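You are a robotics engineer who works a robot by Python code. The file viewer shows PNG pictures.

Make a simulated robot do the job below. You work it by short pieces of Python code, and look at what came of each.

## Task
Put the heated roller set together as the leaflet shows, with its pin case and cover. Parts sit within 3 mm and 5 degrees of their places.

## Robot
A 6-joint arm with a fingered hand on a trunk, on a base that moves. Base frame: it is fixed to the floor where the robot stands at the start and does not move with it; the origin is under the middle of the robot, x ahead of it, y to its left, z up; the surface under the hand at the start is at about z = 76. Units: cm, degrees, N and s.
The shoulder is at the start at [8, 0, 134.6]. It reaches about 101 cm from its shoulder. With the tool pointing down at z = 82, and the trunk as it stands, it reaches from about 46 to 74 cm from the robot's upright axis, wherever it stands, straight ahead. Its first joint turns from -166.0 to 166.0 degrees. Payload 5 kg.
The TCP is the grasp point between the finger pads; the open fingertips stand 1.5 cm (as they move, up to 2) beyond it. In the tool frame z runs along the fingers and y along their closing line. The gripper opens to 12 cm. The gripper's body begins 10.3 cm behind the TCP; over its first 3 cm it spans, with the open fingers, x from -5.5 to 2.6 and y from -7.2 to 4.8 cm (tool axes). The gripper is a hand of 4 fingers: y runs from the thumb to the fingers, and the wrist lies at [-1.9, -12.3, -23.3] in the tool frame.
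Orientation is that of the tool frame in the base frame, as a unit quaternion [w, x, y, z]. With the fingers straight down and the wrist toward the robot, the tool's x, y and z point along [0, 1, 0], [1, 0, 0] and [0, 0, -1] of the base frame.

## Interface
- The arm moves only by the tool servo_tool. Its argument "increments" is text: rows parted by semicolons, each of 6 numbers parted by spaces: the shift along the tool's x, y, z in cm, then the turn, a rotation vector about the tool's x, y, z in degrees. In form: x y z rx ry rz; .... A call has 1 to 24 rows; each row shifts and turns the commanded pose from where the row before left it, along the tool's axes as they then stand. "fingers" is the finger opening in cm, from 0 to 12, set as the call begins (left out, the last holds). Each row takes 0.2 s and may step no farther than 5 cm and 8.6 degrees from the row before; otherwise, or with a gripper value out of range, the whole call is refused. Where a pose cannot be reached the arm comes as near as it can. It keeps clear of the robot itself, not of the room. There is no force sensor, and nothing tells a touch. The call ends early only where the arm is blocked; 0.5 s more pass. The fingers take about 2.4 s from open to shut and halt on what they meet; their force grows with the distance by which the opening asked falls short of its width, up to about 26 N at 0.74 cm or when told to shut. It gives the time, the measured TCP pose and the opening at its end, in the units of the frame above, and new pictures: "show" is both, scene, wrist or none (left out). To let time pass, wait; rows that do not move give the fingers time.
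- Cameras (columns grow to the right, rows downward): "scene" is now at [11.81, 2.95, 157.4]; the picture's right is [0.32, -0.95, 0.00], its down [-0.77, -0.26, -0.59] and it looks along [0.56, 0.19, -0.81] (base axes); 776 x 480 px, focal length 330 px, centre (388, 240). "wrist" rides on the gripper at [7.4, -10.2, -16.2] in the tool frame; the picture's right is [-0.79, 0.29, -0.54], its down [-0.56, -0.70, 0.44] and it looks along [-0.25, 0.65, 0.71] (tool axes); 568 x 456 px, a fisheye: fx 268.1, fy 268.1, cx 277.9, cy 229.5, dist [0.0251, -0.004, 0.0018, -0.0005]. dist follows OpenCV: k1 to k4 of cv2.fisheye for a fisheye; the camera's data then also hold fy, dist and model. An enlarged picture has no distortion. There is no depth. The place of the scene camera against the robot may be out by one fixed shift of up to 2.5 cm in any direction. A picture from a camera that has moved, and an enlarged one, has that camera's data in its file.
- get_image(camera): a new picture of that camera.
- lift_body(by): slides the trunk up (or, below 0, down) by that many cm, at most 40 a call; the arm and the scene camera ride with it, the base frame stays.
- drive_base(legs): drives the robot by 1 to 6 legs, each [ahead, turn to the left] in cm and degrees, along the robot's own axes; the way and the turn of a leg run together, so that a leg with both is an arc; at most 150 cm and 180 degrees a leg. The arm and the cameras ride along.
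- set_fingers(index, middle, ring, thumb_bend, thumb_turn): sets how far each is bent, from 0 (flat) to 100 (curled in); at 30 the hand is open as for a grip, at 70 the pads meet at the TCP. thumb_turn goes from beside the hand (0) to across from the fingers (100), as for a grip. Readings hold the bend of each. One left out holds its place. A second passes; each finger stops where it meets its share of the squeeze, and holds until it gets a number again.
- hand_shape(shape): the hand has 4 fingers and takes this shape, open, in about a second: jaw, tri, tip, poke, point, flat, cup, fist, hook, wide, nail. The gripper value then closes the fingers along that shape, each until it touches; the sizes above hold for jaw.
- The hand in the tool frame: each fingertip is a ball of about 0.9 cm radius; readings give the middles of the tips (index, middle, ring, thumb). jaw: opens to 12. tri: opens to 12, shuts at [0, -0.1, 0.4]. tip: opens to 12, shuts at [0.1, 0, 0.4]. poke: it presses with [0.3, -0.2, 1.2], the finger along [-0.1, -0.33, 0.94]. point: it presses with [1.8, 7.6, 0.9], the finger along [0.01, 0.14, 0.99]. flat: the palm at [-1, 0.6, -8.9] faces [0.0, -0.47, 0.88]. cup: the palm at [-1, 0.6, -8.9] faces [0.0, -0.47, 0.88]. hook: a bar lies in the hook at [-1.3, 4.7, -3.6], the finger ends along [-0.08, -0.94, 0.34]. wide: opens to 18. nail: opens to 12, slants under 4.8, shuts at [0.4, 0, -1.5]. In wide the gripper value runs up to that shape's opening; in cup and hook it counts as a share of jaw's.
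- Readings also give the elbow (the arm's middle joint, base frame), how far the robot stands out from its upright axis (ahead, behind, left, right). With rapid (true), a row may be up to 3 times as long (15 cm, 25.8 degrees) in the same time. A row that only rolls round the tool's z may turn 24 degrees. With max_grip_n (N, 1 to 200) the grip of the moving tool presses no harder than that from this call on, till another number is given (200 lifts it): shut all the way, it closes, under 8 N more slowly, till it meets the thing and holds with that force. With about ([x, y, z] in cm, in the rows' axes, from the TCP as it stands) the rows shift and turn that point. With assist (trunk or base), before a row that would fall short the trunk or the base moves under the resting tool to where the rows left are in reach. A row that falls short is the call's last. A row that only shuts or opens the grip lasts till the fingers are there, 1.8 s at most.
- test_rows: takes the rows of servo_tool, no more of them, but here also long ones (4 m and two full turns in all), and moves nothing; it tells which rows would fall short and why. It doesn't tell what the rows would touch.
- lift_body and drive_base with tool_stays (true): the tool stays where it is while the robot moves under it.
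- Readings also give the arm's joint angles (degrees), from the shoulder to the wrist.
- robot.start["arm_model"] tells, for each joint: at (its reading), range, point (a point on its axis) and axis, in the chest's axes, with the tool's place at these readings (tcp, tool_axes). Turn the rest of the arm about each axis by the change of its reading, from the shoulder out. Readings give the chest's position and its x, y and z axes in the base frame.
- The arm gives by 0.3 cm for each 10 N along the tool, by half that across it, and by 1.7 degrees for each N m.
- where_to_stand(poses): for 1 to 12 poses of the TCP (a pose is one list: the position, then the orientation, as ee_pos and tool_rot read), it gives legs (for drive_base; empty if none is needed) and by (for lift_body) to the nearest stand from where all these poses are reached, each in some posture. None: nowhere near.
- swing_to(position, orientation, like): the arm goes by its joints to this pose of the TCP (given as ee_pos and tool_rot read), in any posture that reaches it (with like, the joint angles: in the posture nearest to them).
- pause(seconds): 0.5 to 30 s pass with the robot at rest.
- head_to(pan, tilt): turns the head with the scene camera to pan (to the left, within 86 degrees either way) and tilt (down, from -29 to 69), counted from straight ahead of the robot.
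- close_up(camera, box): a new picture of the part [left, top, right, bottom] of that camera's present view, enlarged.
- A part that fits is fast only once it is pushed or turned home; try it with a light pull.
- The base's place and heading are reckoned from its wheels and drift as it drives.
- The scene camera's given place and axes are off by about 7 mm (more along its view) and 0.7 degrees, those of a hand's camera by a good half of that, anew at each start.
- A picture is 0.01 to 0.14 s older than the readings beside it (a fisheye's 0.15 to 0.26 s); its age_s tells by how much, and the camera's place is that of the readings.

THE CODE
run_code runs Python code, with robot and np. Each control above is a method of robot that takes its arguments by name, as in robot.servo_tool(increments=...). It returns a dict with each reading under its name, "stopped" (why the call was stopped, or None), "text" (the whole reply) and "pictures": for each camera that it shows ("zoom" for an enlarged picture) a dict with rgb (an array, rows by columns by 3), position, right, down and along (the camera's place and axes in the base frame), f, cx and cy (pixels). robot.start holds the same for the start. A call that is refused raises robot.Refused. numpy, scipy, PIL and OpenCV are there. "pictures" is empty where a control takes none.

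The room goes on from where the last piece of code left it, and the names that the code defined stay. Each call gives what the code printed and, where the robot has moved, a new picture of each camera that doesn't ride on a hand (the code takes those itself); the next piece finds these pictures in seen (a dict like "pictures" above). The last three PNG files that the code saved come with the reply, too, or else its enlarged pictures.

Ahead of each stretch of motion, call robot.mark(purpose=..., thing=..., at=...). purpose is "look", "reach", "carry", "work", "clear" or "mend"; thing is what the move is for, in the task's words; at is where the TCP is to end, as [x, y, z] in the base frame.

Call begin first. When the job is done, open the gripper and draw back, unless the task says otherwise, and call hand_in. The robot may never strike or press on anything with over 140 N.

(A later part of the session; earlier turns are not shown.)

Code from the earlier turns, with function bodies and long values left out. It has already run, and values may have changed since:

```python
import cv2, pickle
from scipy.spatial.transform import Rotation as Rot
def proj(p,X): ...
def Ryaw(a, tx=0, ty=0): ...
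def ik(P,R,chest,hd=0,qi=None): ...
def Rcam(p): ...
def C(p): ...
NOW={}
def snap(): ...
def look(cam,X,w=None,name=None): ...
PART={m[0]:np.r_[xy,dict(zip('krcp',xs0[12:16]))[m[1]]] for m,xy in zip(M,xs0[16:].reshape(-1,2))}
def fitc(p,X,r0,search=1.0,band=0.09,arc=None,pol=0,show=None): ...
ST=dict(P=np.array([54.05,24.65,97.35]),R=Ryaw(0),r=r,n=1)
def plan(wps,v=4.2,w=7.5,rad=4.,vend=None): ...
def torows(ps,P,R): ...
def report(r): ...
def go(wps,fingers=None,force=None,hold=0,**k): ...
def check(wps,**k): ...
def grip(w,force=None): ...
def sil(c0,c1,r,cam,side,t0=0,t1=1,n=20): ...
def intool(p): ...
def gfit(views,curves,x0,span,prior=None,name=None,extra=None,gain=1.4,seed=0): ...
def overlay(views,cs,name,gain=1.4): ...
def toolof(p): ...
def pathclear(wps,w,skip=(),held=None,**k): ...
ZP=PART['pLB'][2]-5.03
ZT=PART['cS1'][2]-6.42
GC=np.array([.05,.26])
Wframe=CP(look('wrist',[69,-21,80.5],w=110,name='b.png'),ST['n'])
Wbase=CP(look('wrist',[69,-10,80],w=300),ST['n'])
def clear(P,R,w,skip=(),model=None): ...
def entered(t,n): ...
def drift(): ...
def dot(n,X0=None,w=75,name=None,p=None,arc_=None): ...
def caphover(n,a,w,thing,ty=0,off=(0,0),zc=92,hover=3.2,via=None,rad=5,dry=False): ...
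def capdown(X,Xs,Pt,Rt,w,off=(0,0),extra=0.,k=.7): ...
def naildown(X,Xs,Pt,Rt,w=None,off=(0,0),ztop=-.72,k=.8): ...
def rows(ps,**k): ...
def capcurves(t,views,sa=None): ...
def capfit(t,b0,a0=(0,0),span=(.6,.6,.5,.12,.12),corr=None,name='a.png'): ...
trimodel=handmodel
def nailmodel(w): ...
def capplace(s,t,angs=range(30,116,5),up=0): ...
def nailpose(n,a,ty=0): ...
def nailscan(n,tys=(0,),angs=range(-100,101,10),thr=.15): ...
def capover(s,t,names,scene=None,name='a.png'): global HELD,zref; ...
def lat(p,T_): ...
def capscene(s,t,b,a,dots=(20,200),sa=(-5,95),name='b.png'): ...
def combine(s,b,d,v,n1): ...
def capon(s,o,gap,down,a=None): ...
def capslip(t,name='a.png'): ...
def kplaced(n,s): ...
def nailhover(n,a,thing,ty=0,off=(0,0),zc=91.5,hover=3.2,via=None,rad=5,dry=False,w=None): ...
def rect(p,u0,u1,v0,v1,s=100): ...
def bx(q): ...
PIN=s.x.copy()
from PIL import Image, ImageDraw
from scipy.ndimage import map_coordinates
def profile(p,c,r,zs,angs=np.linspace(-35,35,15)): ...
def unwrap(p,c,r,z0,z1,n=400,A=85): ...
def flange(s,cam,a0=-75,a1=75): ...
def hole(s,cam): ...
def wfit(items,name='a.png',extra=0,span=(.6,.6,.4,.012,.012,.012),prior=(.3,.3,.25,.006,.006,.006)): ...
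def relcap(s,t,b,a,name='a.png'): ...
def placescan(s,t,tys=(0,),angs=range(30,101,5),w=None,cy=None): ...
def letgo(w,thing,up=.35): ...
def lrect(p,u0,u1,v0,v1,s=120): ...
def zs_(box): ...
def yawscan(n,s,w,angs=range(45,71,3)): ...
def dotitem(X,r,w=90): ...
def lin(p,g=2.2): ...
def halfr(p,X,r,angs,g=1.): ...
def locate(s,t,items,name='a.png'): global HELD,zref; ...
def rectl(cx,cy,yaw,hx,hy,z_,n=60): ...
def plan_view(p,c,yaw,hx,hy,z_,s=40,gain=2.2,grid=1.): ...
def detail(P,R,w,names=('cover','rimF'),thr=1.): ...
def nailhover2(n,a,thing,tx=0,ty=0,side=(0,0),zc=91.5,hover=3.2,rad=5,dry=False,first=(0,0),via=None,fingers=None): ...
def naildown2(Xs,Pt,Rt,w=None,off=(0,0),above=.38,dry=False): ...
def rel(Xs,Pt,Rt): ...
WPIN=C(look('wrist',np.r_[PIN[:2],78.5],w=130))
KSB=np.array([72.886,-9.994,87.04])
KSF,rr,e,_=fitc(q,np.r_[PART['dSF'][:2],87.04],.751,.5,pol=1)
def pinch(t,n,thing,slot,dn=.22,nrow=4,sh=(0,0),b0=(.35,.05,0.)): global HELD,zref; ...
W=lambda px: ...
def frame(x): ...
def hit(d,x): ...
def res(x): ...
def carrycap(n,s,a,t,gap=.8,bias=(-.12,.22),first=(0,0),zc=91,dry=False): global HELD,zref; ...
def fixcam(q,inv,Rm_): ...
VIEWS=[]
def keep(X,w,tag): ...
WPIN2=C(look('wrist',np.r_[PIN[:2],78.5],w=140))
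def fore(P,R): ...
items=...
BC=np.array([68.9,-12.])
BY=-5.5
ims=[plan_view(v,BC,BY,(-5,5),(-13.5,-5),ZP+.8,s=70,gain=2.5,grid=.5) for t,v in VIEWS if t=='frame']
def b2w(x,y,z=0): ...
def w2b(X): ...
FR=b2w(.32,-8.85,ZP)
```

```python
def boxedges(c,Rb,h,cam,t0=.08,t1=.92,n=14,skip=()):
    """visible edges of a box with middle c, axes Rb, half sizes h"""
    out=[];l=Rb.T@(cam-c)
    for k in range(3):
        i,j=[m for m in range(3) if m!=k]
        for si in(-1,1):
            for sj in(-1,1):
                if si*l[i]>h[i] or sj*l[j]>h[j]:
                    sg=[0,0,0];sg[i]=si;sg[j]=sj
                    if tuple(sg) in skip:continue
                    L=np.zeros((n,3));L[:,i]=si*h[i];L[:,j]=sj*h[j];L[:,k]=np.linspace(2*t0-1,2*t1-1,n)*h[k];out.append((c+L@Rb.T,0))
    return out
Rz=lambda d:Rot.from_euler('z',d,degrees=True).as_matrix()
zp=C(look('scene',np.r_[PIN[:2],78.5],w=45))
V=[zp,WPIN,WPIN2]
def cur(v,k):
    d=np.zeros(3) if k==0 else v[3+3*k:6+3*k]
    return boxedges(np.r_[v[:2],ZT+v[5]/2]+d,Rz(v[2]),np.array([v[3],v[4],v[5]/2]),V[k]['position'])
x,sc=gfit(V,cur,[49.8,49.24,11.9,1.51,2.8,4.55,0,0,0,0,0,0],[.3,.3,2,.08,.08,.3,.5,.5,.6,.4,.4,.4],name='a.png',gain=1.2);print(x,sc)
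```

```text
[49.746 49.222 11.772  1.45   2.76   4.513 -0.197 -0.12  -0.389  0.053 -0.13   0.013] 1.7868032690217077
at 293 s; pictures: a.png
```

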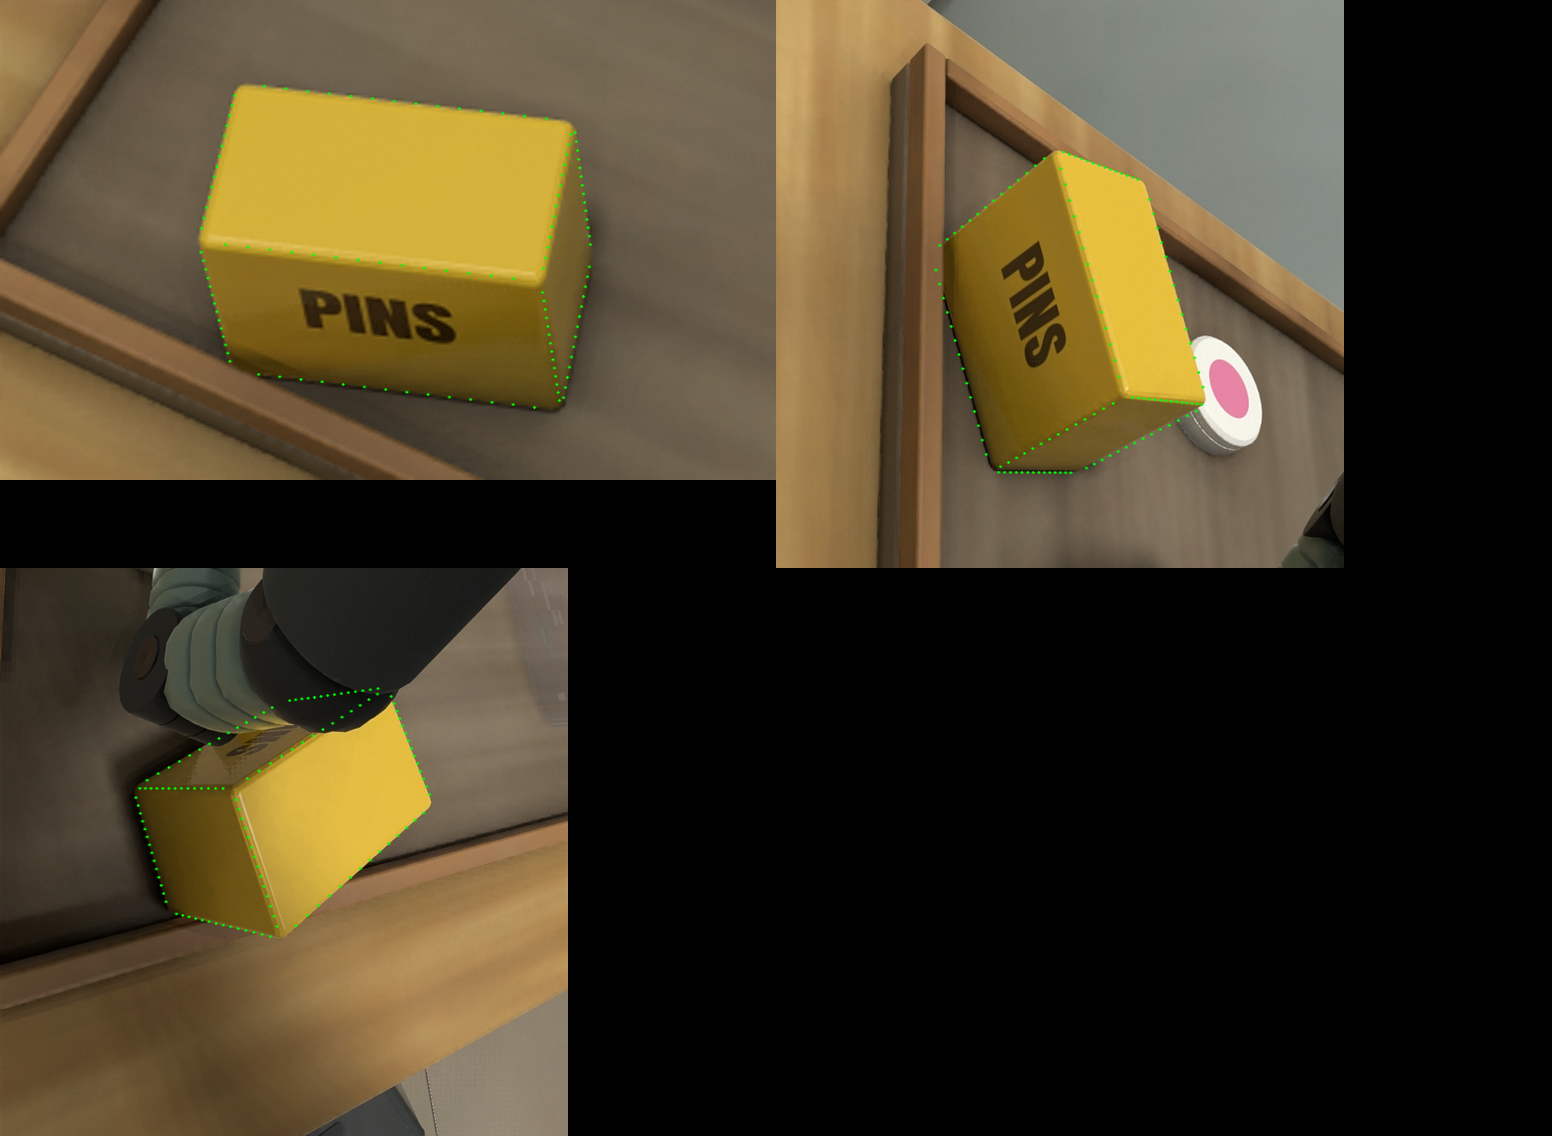

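```python
HB=np.array([1.45,2.76,2.255]);PC=np.array([49.75,49.22,ZT+2.28]);PY=11.8
Rg=Ryaw(-PY,0,3);Pg=np.r_[PC[:2],ZT+4.6-1.6]-Rg@np.r_[GC,1.0]
handmodel=nailmodel;P0=ST['P'].copy()
wp=[(np.r_[P0[:2],91.5],ST['R']),(np.r_[Pg[:2]+[0,-3],91],Rg),(Pg+[0,0,5.5],Rg)]
check(wp,rad=5);pathclear(wp,4.1,rad=5)
handmodel=trimodel;print(clear(Pg+[0,0,5.5],Rg,12),clear(Pg,Rg,4.6,('pins',)),Pg)
```

```text
rows 21 ik err 0.00 leaflet 8.5 maxstep 8 [-36.  -0.   0. 123. -12. -88.  22.]
path clear [('1.1', 'kMB')] min 1.1
(np.float64(5.790059993289149), 'pins') (np.float64(1.7702349368184884), 'rimF') [49.516 49.067 80.42 ]
at 293 s; pictures: none, as the robot has not moved
```

```python
robot.mark(purpose='reach',thing='pin case',at=list(Pg))
go(wp,rad=5)
r=robot.hand_shape(shape='tri');report(r);snap();print(ST['r']['fingertips'])
def casefit(c0,R0,views=None,span=(.5,.5,.5,3,3,3),name='a.png',skip=(),mask=None,w=130,gain=1.3):
    V=views or [C(look('wrist',c0,w=w))]
    def cur(v,k):
        E=boxedges(c0+v[:3],Rot.from_rotvec(np.radians(v[3:6])).as_matrix()@R0,HB,V[k]['position'],skip=skip)
        return E
    v,sc=gfit(V,cur,np.zeros(6),span,name=name,gain=gain);c=c0+v[:3];Rb=Rot.from_rotvec(np.radians(v[3:6])).as_matrix()@R0
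    print('case',c,'moved',v.round(2),'%.2f'%sc);return c,Rb,V[0]
c,Rb,q=casefit(PC,Rz(PY),span=(.5,.5,.5,.3,.3,2));Pt,Rt=toolof(look('wrist',PC));print('tool',Rt.T@(c-Pt),np.degrees(np.arctan2(*(Rt.T@Rb[:,0])[:2])))
z=look('scene',np.array([69,-11,84]),w=110);Image.fromarray(z['rgb']).save('b.png')
q=C(look('scene',PART['dMB'],w=40));KMB,rr,e,_=fitc(q,np.r_[PART['dMB'][:2],87.04],.96,.5,pol=1);print(KMB,rr,e,PART['dMB'])
q=C(look('scene',PART['dMF'],w=40));KMF,rr,e,_=fitc(q,np.r_[PART['dMF'][:2],87.04],.96,.3,pol=1,arc=(-10,190));print(KMF,rr,e,PART['dMF'])
```

```text
t 297.5 at [49.36 49.28 85.98] err [-0.156  0.213  0.06 ] [ 0.399  0.223 -0.101] w 4.09 chest z 134.42 
t 298.4 at [49.38 49.26 86.  ] err [-0.136  0.193  0.08 ] [ 0.399  0.223 -0.101] w 11.07 chest z 134.42 
[[1.1, 6.71, 0.48], [-1.1, 6.51, 0.51], [-3.32, -0.84, -6.57], [0.09, -6.82, 0.27]]
case [49.664 49.301 78.77 ] moved [-0.09  0.08  0.07 -0.01  0.02  0.1 ] 1.92
tool [-0.342  0.308  7.363] 0.3757056000950038
[ 72.329 -15.668  87.04 ] 0.9592047717294431 0.004604670171079732 [ 72.36  -15.69   86.466]
[ 65.555 -14.987  87.04 ] 0.9655898606068126 0.0029832901032869332 [ 65.544 -14.986  86.466]
at 299 s; pictures: scene, a.png, b.png
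```

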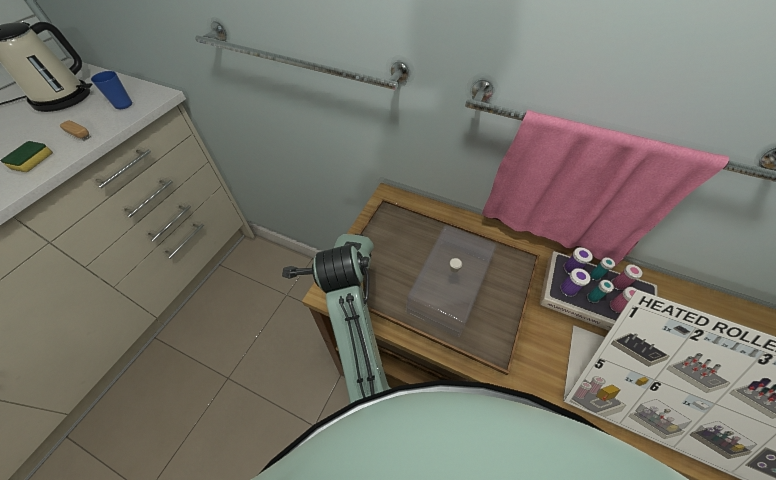

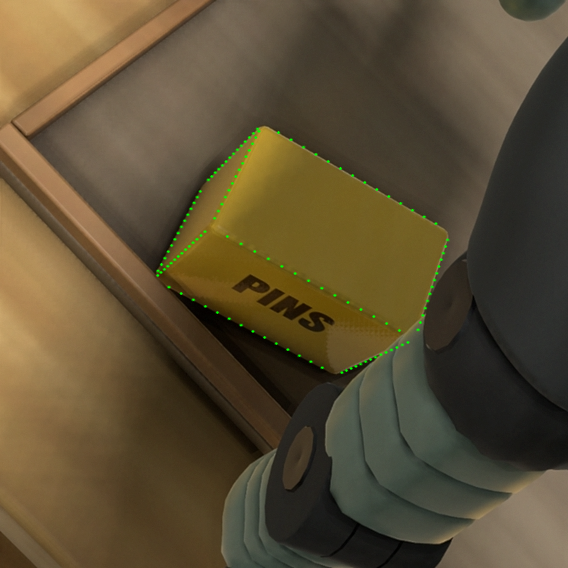

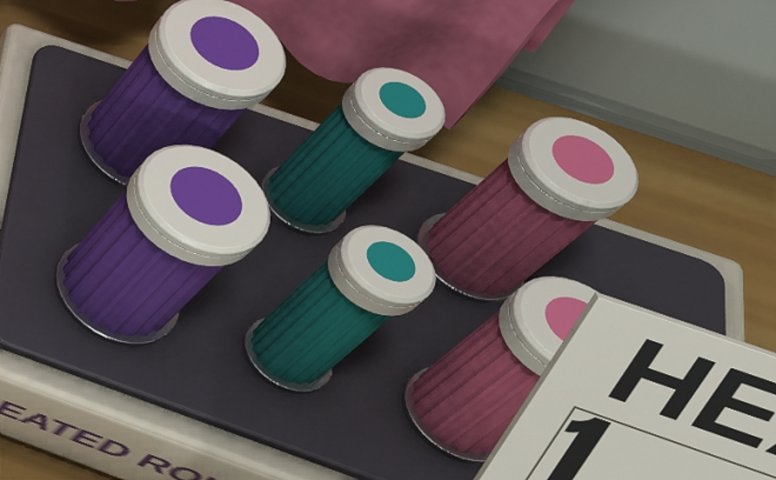

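```python
SV={k:C(look('scene',X_,w=w_)) for k,X_,w_ in(('L',b2w(0,11,80),100),('F',b2w(-7,4,79),100),('R',b2w(6.5,-11,80),60),('B',b2w(7,0,80),110),('cover',np.array([60,25,81]),200),('coverF',np.array([49,27,80]),100),('coverB',np.array([70,24,82]),100),('knob',np.array([60,25.2,86]),40))}
G=Pt+Rt@np.r_[GC,1.0];d=c+[0,0,.7]-G;d[:2]-=drift();print(d)
P0=ST['P'].copy()
go([(P0+d*[1,1,.5],ST['R']),(P0+d,ST['R'])],fingers=4.0,v=1.2,rad=1);snap()
c,Rb,q=casefit(c,Rb,span=(.5,.5,.5,.3,.3,2));Pt,Rt=toolof(look('wrist',PC));print('tool',Rt.T@(c+[0,0,.7]-Pt),np.degrees(np.arctan2(*(Rt.T@Rb[:,0])[:2])),ST['r']['fingertips'])
```

```text
[-0.047  0.157 -5.675]
t 300.8 at [49.52 49.19 80.38] err [ 0.051 -0.034  0.135] [ 0.399  0.223 -0.101] w 4.24 chest z 134.42 
case [49.652 49.431 78.623] moved [-0.01  0.13 -0.15 -0.06 -0.01 -0.92] 1.38
tool [0.008 0.227 1.082] -0.564003165402271 [[1.09, 2.94, 0.52], [-1.13, 3.04, 0.39], [-3.4, -0.86, -6.55], [0.11, -3.04, 0.39]]
at 301 s; pictures: scene, a.png
```

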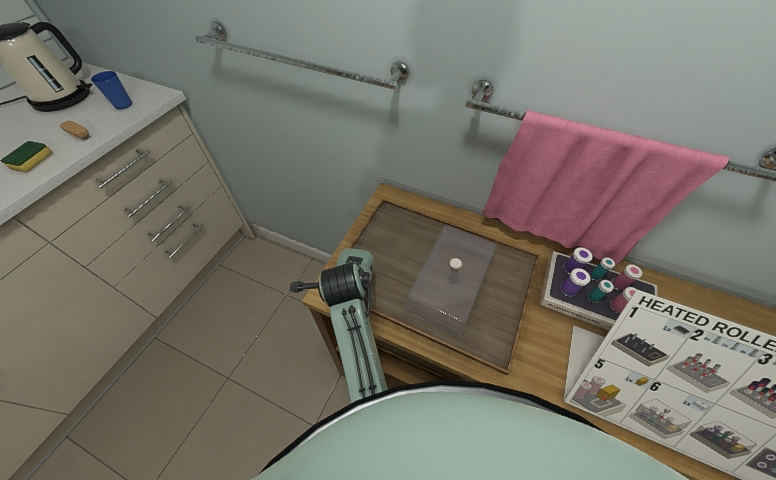

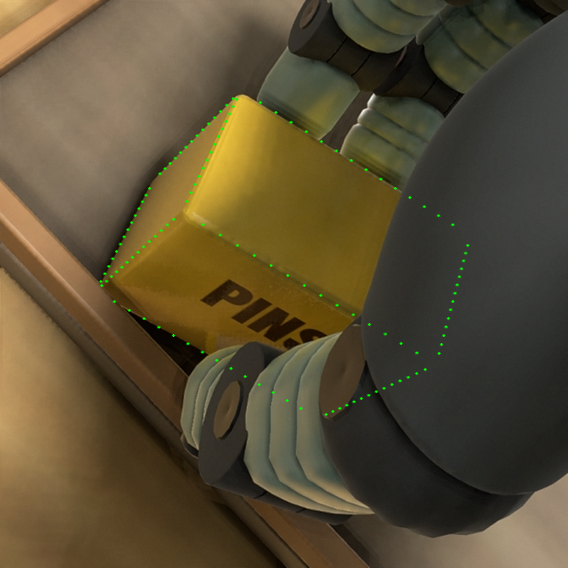

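```python
grip(0,8)
robot.mark(purpose='carry',thing='pin case',at=list(FR+[0,0,4.0]))
ch0=np.array(ST['r']['chest position']);r=robot.lift_body(by=5.5);ST['P']=ST['P']+[0,0,5.5];report(r);print(r['text']);snap()
def yellow(im):
    im=im.astype(float)+1;return (im[...,2]/im[...,0]<.42)&(im[...,1]/im[...,0]>.68)&(im[...,1]/im[...,0]<.98)&(im[...,0]>28)
def casefit(c0,R0,q=None,span=(.4,.4,.4,3,3,3),name='a.png',w=130,gain=1.3,extra=None,passes=2):
    q=q or C(look('wrist',c0,w=w));M=cv2.morphologyEx(yellow(cv2.GaussianBlur(q['rgb'],(0,0),1.5)).astype(np.uint8),cv2.MORPH_OPEN,np.ones((5,5)));dist=cv2.distanceTransform(1-M,cv2.DIST_L2,3)
    span=np.array(span,float)
    for it in range(passes):
        L=[]
        for E,_ in boxedges(c0,R0,HB,q['position'],n=24):
            uv=proj(q,E);ok=map_coordinates(dist,[uv[:,1],uv[:,0]],order=0,cval=99)<(12 if it==0 and passes>1 else 4)
            if ok.sum()>=5:L.append((E[ok]-c0)@R0)
        def pose(v): return c0+v[:3],Rot.from_rotvec(np.radians(v[3:6])).as_matrix()@R0
        def cur(v,k): c,Rb=pose(v);return [(c+l@Rb.T,0) for l in L]
        v,sc=gfit([q],cur,np.zeros(6),span,name=name,gain=gain,extra=extra);c0,R0=pose(v);span=span*.5
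    print('case',c0,'tilt',np.degrees(R0[:2,2]).round(2),'yaw %.2f'%np.degrees(np.arctan2(R0[1,0],R0[0,0])),'%.2f'%sc,len(L));return c0,R0,q
c,Rb,q=casefit(c+[0,0,5.5],Rb)
def hold(c,Rb,q): Rc=Rcam(q);return Rc.T@(c-q['position']),Rc.T@Rb
def unhold(H,q): Rc=Rcam(q);return q['position']+Rc@H[0],Rc@H[1]
zq=look('wrist',c);HC=hold(c,Rb,q) if False else (lambda p:(Rcam(p).T@(c-p['position']),Rcam(p).T@Rb))(C(NOW['wrist']))
ct,Rt_=unhold(HC,intool(NOW['wrist']));print('tool',ct,'\n',Rt_)
```

```text
t 302.1 at [49.55 49.21 80.4 ] err [ 0.081 -0.014  0.155] [ 0.471  0.312 -0.099] w 2.73 chest z 134.42 
tips [[1.12, 2.27, 0.52], [-1.13, 2.28, 0.4], [-3.29, -0.76, -6.85], [-0.01, -2.28, 0.33]]
t 303.3 at [49.41 49.21 85.83] err [-0.059 -0.014  0.085] [ 0.471  0.312 -0.099] w 2.68 chest z 140.05 
time_s: 303.3
ee_pos: [49.41, 49.21, 85.83]
tool_rot: [-0.025, 0.631, 0.775, 0.018]
gripper_width: 2.68
shape: tri
bend: [62.0, 61.0, 100.0, 61.0, 100.0]
fingertips: [[1.13, 2.06, 0.51], [-1.13, 2.19, 0.38], [-3.31, -0.61, -7.8], [-0.01, -2.28, 0.33]]
joint angles: [-36.4, -3.2, 0.0, 116.3, -12.2, -78.1, 24.7]
elbow: [11.99, 23.93, 99.2]
trunk travel left (down, up): [-68.0, 16.0]
robot x, y, heading: [2.42, 23.23, -0.1]
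stands out: [54.3, 29.6, 33.8, 33.8]
chest position: [2.41, 23.03, 140.05]
chest axes: [[1.0, 0.0003, -0.0002], [-0.0003, 1.0, -0.0001], [0.0002, 0.0001, 1.0]]
head pan, tilt: [18.5, 53.9]
case [49.586 49.27  83.98 ] tilt [-0.68 -0.02] yaw 11.65 1.99 7
tool [-0.135  0.085  1.79 ] 
 [[ 0.003  0.998  0.062]
 [ 1.    -0.002 -0.015]
 [-0.015  0.062 -0.998]]
at 303 s; pictures: scene, a.png
```

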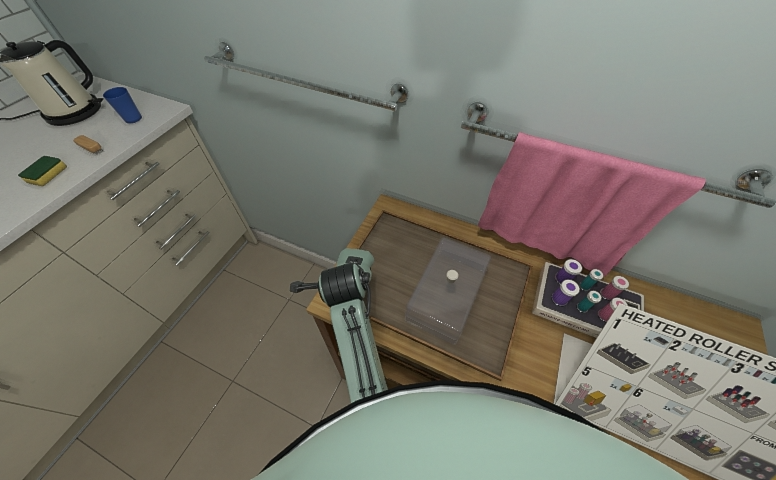

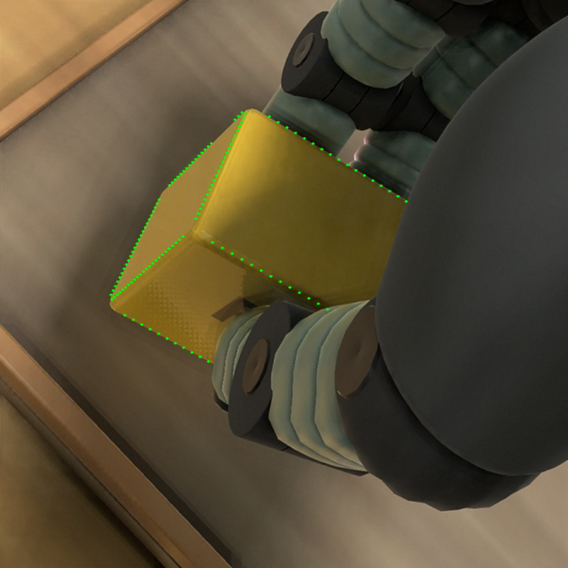

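```python
HT=np.array([1.5,2.81,2.3])          # true half sizes
RB0=Rz(BY-90)                         # the case's axes when seated: x to the right, y to the back
ex_,ey_=Rz(BY)[:,0],Rz(BY)[:,1]
def tilted(tr,tb): return Rot.from_rotvec(np.radians(tr)*ex_+np.radians(tb)*ey_).as_matrix()@RB0
CORN=np.array([1,1,-1])*HT
def hand_for(cw,Rw,H=None):
    ct,Rt_=unhold(H or HC,intool(NOW['wrist']));R=Rw@Rt_.T;return cw-R@ct,R
Re=tilted(3.5,2);print(Re[:,2],[(Re@(np.array([a,b,-1])*HT))[2].round(2) for a in(1,-1) for b in(1,-1)])
corner=b2w(.33+2.86-.25,-8.85-1.565+.25,ZP+.8+.75)
P,R=hand_for(corner-Re@CORN,Re);P=P+[-.08,.15,0];P0=ST['P'].copy()
Rm2=Rot.from_matrix([ST['R'],R]).mean([.12,.88]).as_matrix()
wp=[(np.r_[P0[:2]+[.5,-2],93.8],ST['R']),(np.r_[P[:2]+[-2,8],94],Rm2),(np.r_[P[:2]+[-.3,-1.0],93.5],R),(P+[0,-.5,2.5],R),(P,R)]
ct,Rt_=unhold(HC,intool(NOW['wrist']))
held=np.array([(*(ct+Rt_@(np.array([a,b,cz])*(HT-.3))),.3) for a in(-1,1) for b in(-1,0,1) for cz in(-1,0,1)])
check(wp,rad=4);pathclear(wp,2.9,('pins','base'),held=held,rad=4);ch=np.array(ST['r']['chest position']);print(fore(P,R),'|',fore(*hand_for(FR+[0,0,2.3],RB0)))
print(robot.test_rows(increments=torows(plan(wp,rad=4,v=4.4,w=8)[-24:],*([ST['P'],ST['R']] if len(plan(wp,rad=4,v=4.4,w=8))<=24 else [ST['P'],ST['R']])))['text']);print(len(plan(wp,rad=4,v=4.4,w=8)))
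```

```text
[ 0.029 -0.064  0.998] [np.float64(-2.48), np.float64(-2.29), np.float64(-2.3), np.float64(-2.1)]
rows 24 ik err 0.00 leaflet 9.5 maxstep 12 [ 30.  45.   0.  46. -30. -76.  70.]
path clear [('1.5', 'towel'), ('1.4', 'towel'), ('1.1', 'kMF')] min 1.1
d 9.5 at 0.69 vec [2.1 1.8 9. ] elbow [ 37.   7. 114.] wrist [ 67. -10. 110.] | d 7.7 at 0.72 vec [2.4 2.5 6.8] elbow [ 37.   8. 113.] wrist [ 66.  -9. 107.]
every row is in reach
fingertips at the last pose, as now bent (base frame): [[69.1, -22.8, 84.9], [66.9, -22.7, 84.9], [64.7, -20.4, 93.2], [68.4, -18.4, 85.4]]
23
at 303 s; pictures: scene
```

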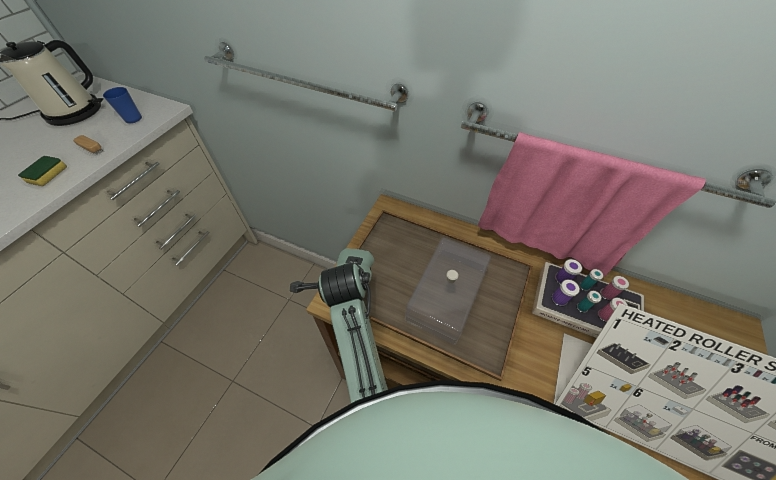

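```python
go(wp,rad=4);snap()
Image.fromarray(NOW['wrist']['rgb']).resize((1136,912),Image.LANCZOS).save('c.png')
c,Rb=unhold(HC,C(NOW['wrist']));c1,Rb1,q=casefit(c,Rb,span=(.25,.25,.25,2,2,2),name='a.png');print(c1-c)
z=look('wrist',b2w(2.6,-8.9,81),w=70);Image.fromarray(np.clip(z['rgb']*1.6,0,255).astype(np.uint8)).resize((1136,1136),Image.BICUBIC).save('b.png')
```

```text
t 308.6 at [ 68.04 -20.69  85.44] err [-0.229  0.012 -0.434] [0.295 0.261 0.262] w 2.55 chest z 140.05 
case [ 67.925 -20.491  83.735] tilt [ 4.17 -3.5 ] yaw -94.77 1.69 5
[0.004 0.043 0.064]
at 309 s; pictures: scene, c.png, a.png, b.png
```

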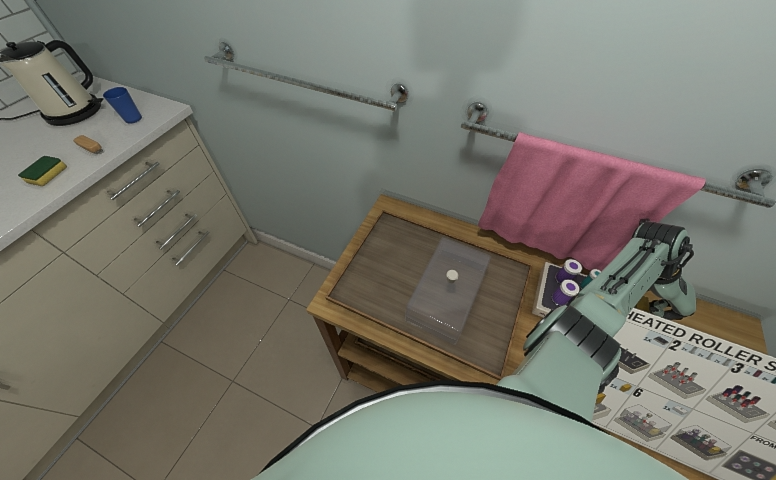

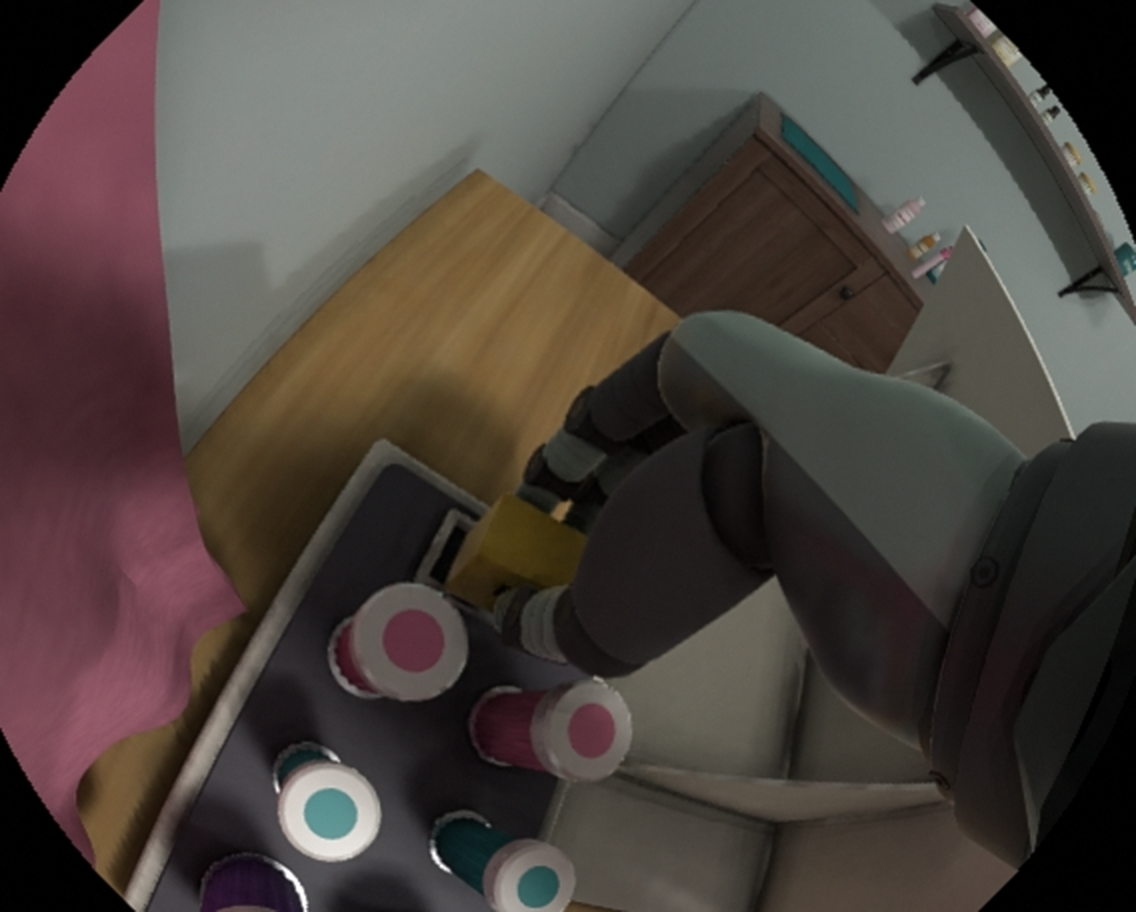

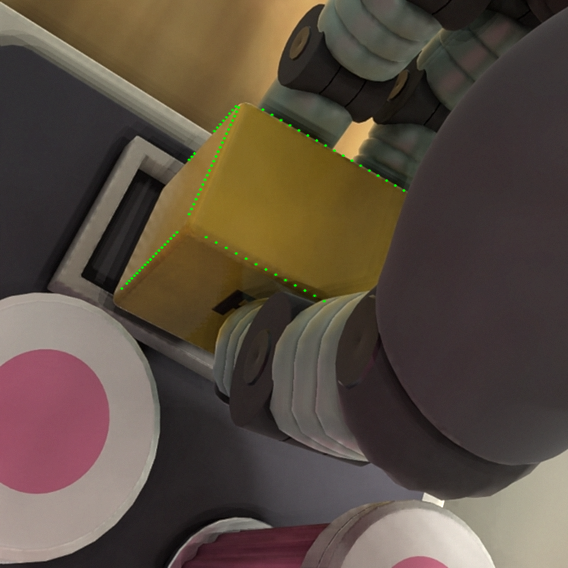

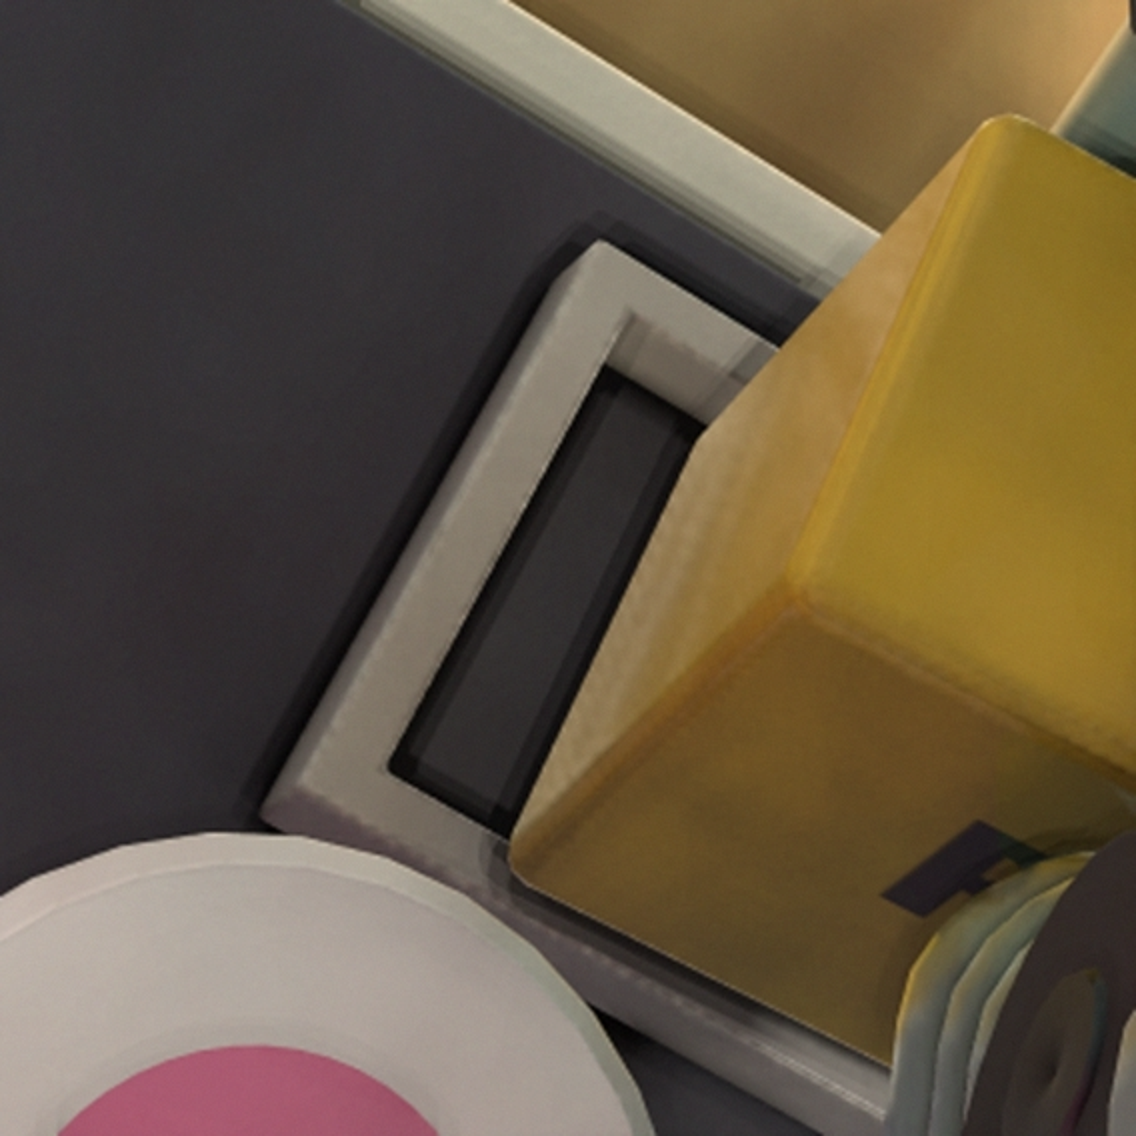

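```python
def rsil(c,Rb,h,r,cam,k,sg,t0=.08,t1=.92,n=20):
    """outline of the rounded edge along axis k at signs sg"""
    A=np.array(sg,float)*(h-r);B=A.copy();A[k]=-(h[k]-r);B[k]=h[k]-r;A,B=c+Rb@A,c+Rb@B
    S=[sil(A,B,r,cam,s_,t0,t1,n) for s_ in(-1,1)];o=Rb@np.array(sg,float)
    return max(S,key=lambda S_:(S_.mean(0)-A)@o)
def outline(c,Rb,h,r,cam):
    l=Rb.T@(cam-c);out=[]
    for k in range(3):
        i,j=[m for m in range(3) if m!=k]
        for si in(-1,1):
            for sj in(-1,1):
                if (si*l[i]>h[i])!=(sj*l[j]>h[j]):
                    sg=[0,0,0];sg[i]=si;sg[j]=sj;out.append((rsil(c,Rb,h,r,cam,k,sg),0))
    return out
V=[zp,WPIN,WPIN2]
def cur(v,k):
    d=np.zeros(3) if k==0 else v[3+3*k:6+3*k]
    return outline(np.r_[v[:2],ZT+v[5]/2]+d,Rz(v[2]),np.array([v[3],v[4],v[5]/2]),v[12],V[k]['position'])
x,sc=gfit(V,cur,[49.75,49.22,11.8,1.5,2.8,4.6,-.2,-.12,-.39,.05,-.13,0,.15],[.1,.1,1,.05,.05,.12,.15,.15,.2,.15,.15,.2,.06],name='a.png',gain=1.2);print(x,sc)
items=[dotitem(KMB,.96),dotitem(KMF,.96),dotitem(KSB,.751,70),dotitem(KSF,.751,60),(np.r_[KMF[:2],ZP+.2],70,lambda c:[flange('MF',c,-75,75)]),(np.r_[KSF[:2],ZP+.2],60,lambda c:[flange('SF',c,-75,75)])]
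inv,Rm_,v_=wfit(items,name='b.png',span=(.7,.7,.5,.014,.014,.014))
```

```text
[49.725 49.214 11.843  1.484  2.784  4.6   -0.217 -0.123 -0.412  0.059 -0.12  -0.042  0.149] 2.0204581723224853
pose [-0.169  0.244 -0.101] [-0.23 -0.1   0.13] 2.74
at 309 s; pictures: a.png, b.png
```

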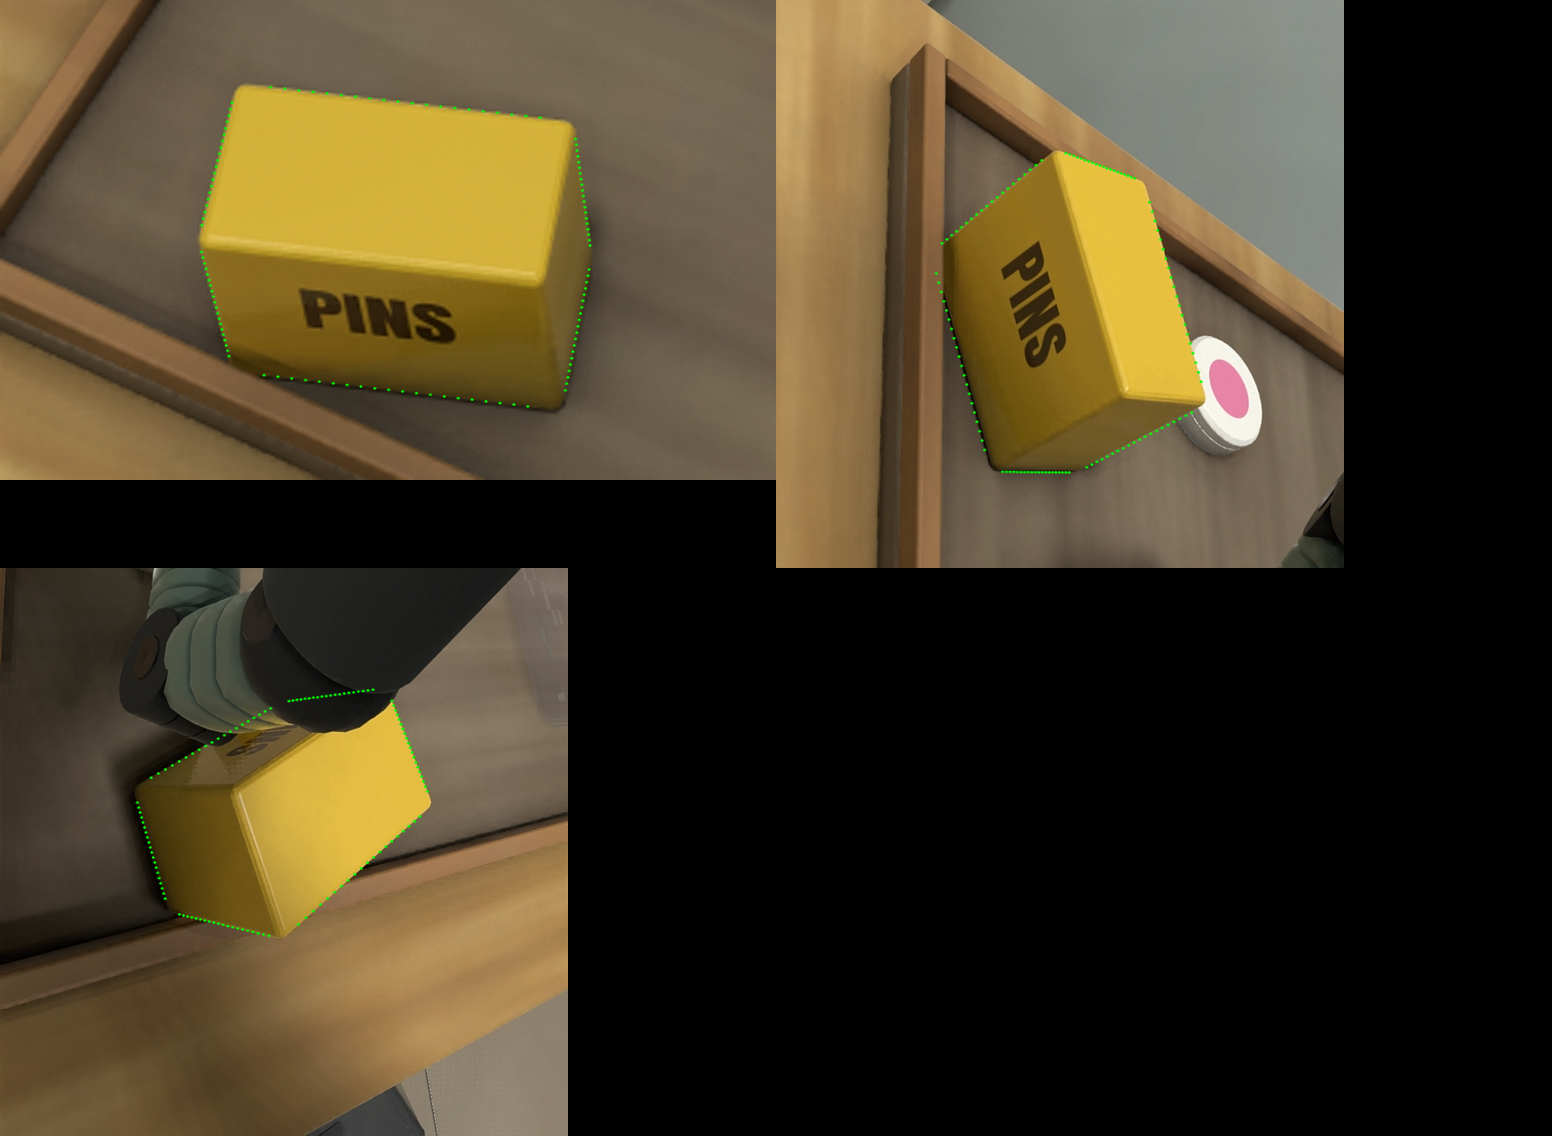

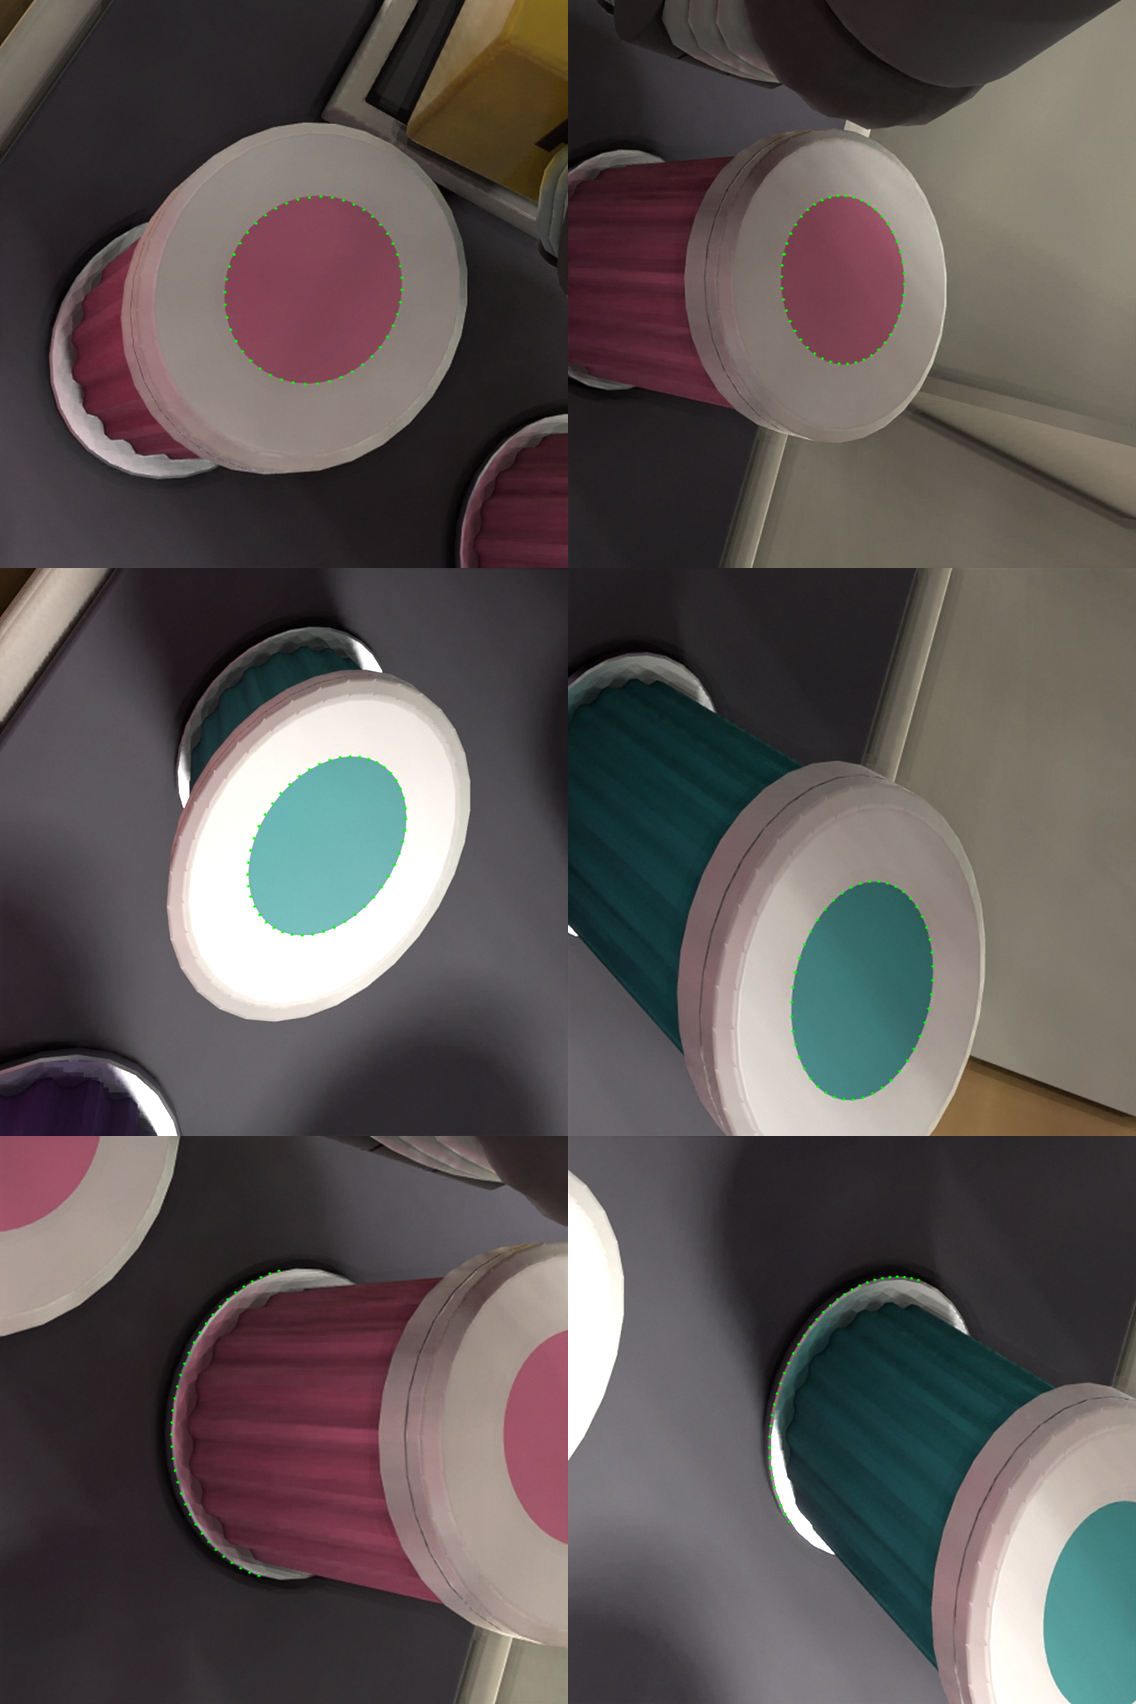

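```python
HT=np.array([1.487,2.787,2.3]);RR=.15;CORN=np.array([1,1,-1])*HT
def casecurves(c,Rb,cam):
    f=lambda k,sg,t0,t1:(rsil(c,Rb,HT,RR,cam,k,sg,t0,t1,24),0)
    return [f(0,(0,1,-1),.05,.95),f(2,(1,1,0),.05,.95),f(1,(1,0,1),.42,.95),f(1,(-1,0,-1),.62,.95)]
def casefit2(c0,R0,q,span=(.25,.25,.25,2,2,2),curves=casecurves):
    def pose(v): return c0+v[:3],Rot.from_rotvec(np.radians(v[3:6])).as_matrix()@R0
    def cur(v,k):
        c,Rb=pose(v);return curves(c,Rb,q['position'])
    v,sc=gfit([q],cur,np.zeros(6),span,prior=np.array(span)*.6);print('case fit moved',v.round(2),'%.2f'%sc);return pose(v)
def seg(a,b,z,n=24): return np.linspace(b2w(*a,z),b2w(*b,z),n)
def framecurves(v):
    xb,yl,yr,yaw,zt=v;S=lambda a,b,z:seg((a[0]-(a[1]+8.85)*yaw,a[1]+(a[0]-xb)*yaw),(b[0]-(b[1]+8.85)*yaw,b[1]+(b[0]-xb)*yaw),z)
    return [(S((xb,yl-.1),(xb,yr+.5),zt),0),(S((xb-.1,yl),(xb-.6,yl),zt),0),(S((xb+.3,yr-.37),(xb-.6,yr-.37),zt),0),(S((xb-.4,yr),(xb-.7,yr),ZP),0),
            (S((xb-.1,yr),(xb-.6,yr),zt),0),(S((xb+.37,yl+.2),(xb+.37,yr-.2),zt),0),(S((xb+.37,yl+.2),(xb+.37,yr-.2),ZP),0),(S((xb-.8,yl+.37),(xb-2.4,yl+.37),zt),0)]
q=fixcam(C(look('wrist',b2w(2.2,-8.9,82.3),w=90)),inv,Rm_)
FV,sc=gfit([q],lambda v,k:framecurves(v),[3.19,-7.29,-10.41,0,ZP+.8],[.25,.25,.25,.015,.1]);print(FV,sc)
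def casenow(q,H):
    c,Rb=unhold(H,fixcam(C(NOW['wrist']),inv,Rm_));return casefit2(c,Rb,q)
c,Rb=casenow(q,HC)
def tell(c,Rb):
    print('tilt right %.2f back %.2f yaw %.2f'%(np.degrees(-Rb[:,2]@ey_),np.degrees(Rb[:,2]@ex_),np.degrees(np.arctan2(Rb[:,1]@ey_,Rb[:,1]@ex_))))
    for nm,sg in(('back right',(1,1)),('back left',(-1,1)),('front right',(1,-1)),('front left',(-1,-1))):
        X=c+Rb@(np.array([*sg,-1])*HT);u=w2b(X);print(' %-11s inside end wall %.2f side wall %.2f over frame %.2f'%(nm,FV[0]-u[0] if sg[1]>0 else u[0]-(FV[0]-5.72),u[1]-FV[2] if sg[0]>0 else FV[1]-u[1],X[2]-FV[4]))
tell(c,Rb)
overlay([q],lambda k:[S for S,_ in framecurves(FV)+casecurves(c,Rb,q['position'])],'a.png',1.8)
Image.open('a.png').resize((1136,1136),Image.BICUBIC).save('a.png')
```

```text
[  3.267  -7.539 -10.646   0.014  80.767] 2.0819557278732566
case fit moved [-0.04 -0.   -0.03 -0.03  1.52  1.48] 2.23
tilt right 3.82 back 3.90 yaw 1.55
 back right  inside end wall 0.62 side wall 0.58 over frame 0.40
 back left   inside end wall 0.69 side wall -0.43 over frame 0.60
 front right inside end wall -0.46 side wall 0.42 over frame 0.77
 front left  inside end wall -0.53 side wall -0.28 over frame 0.97
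at 309 s; pictures: a.png
```

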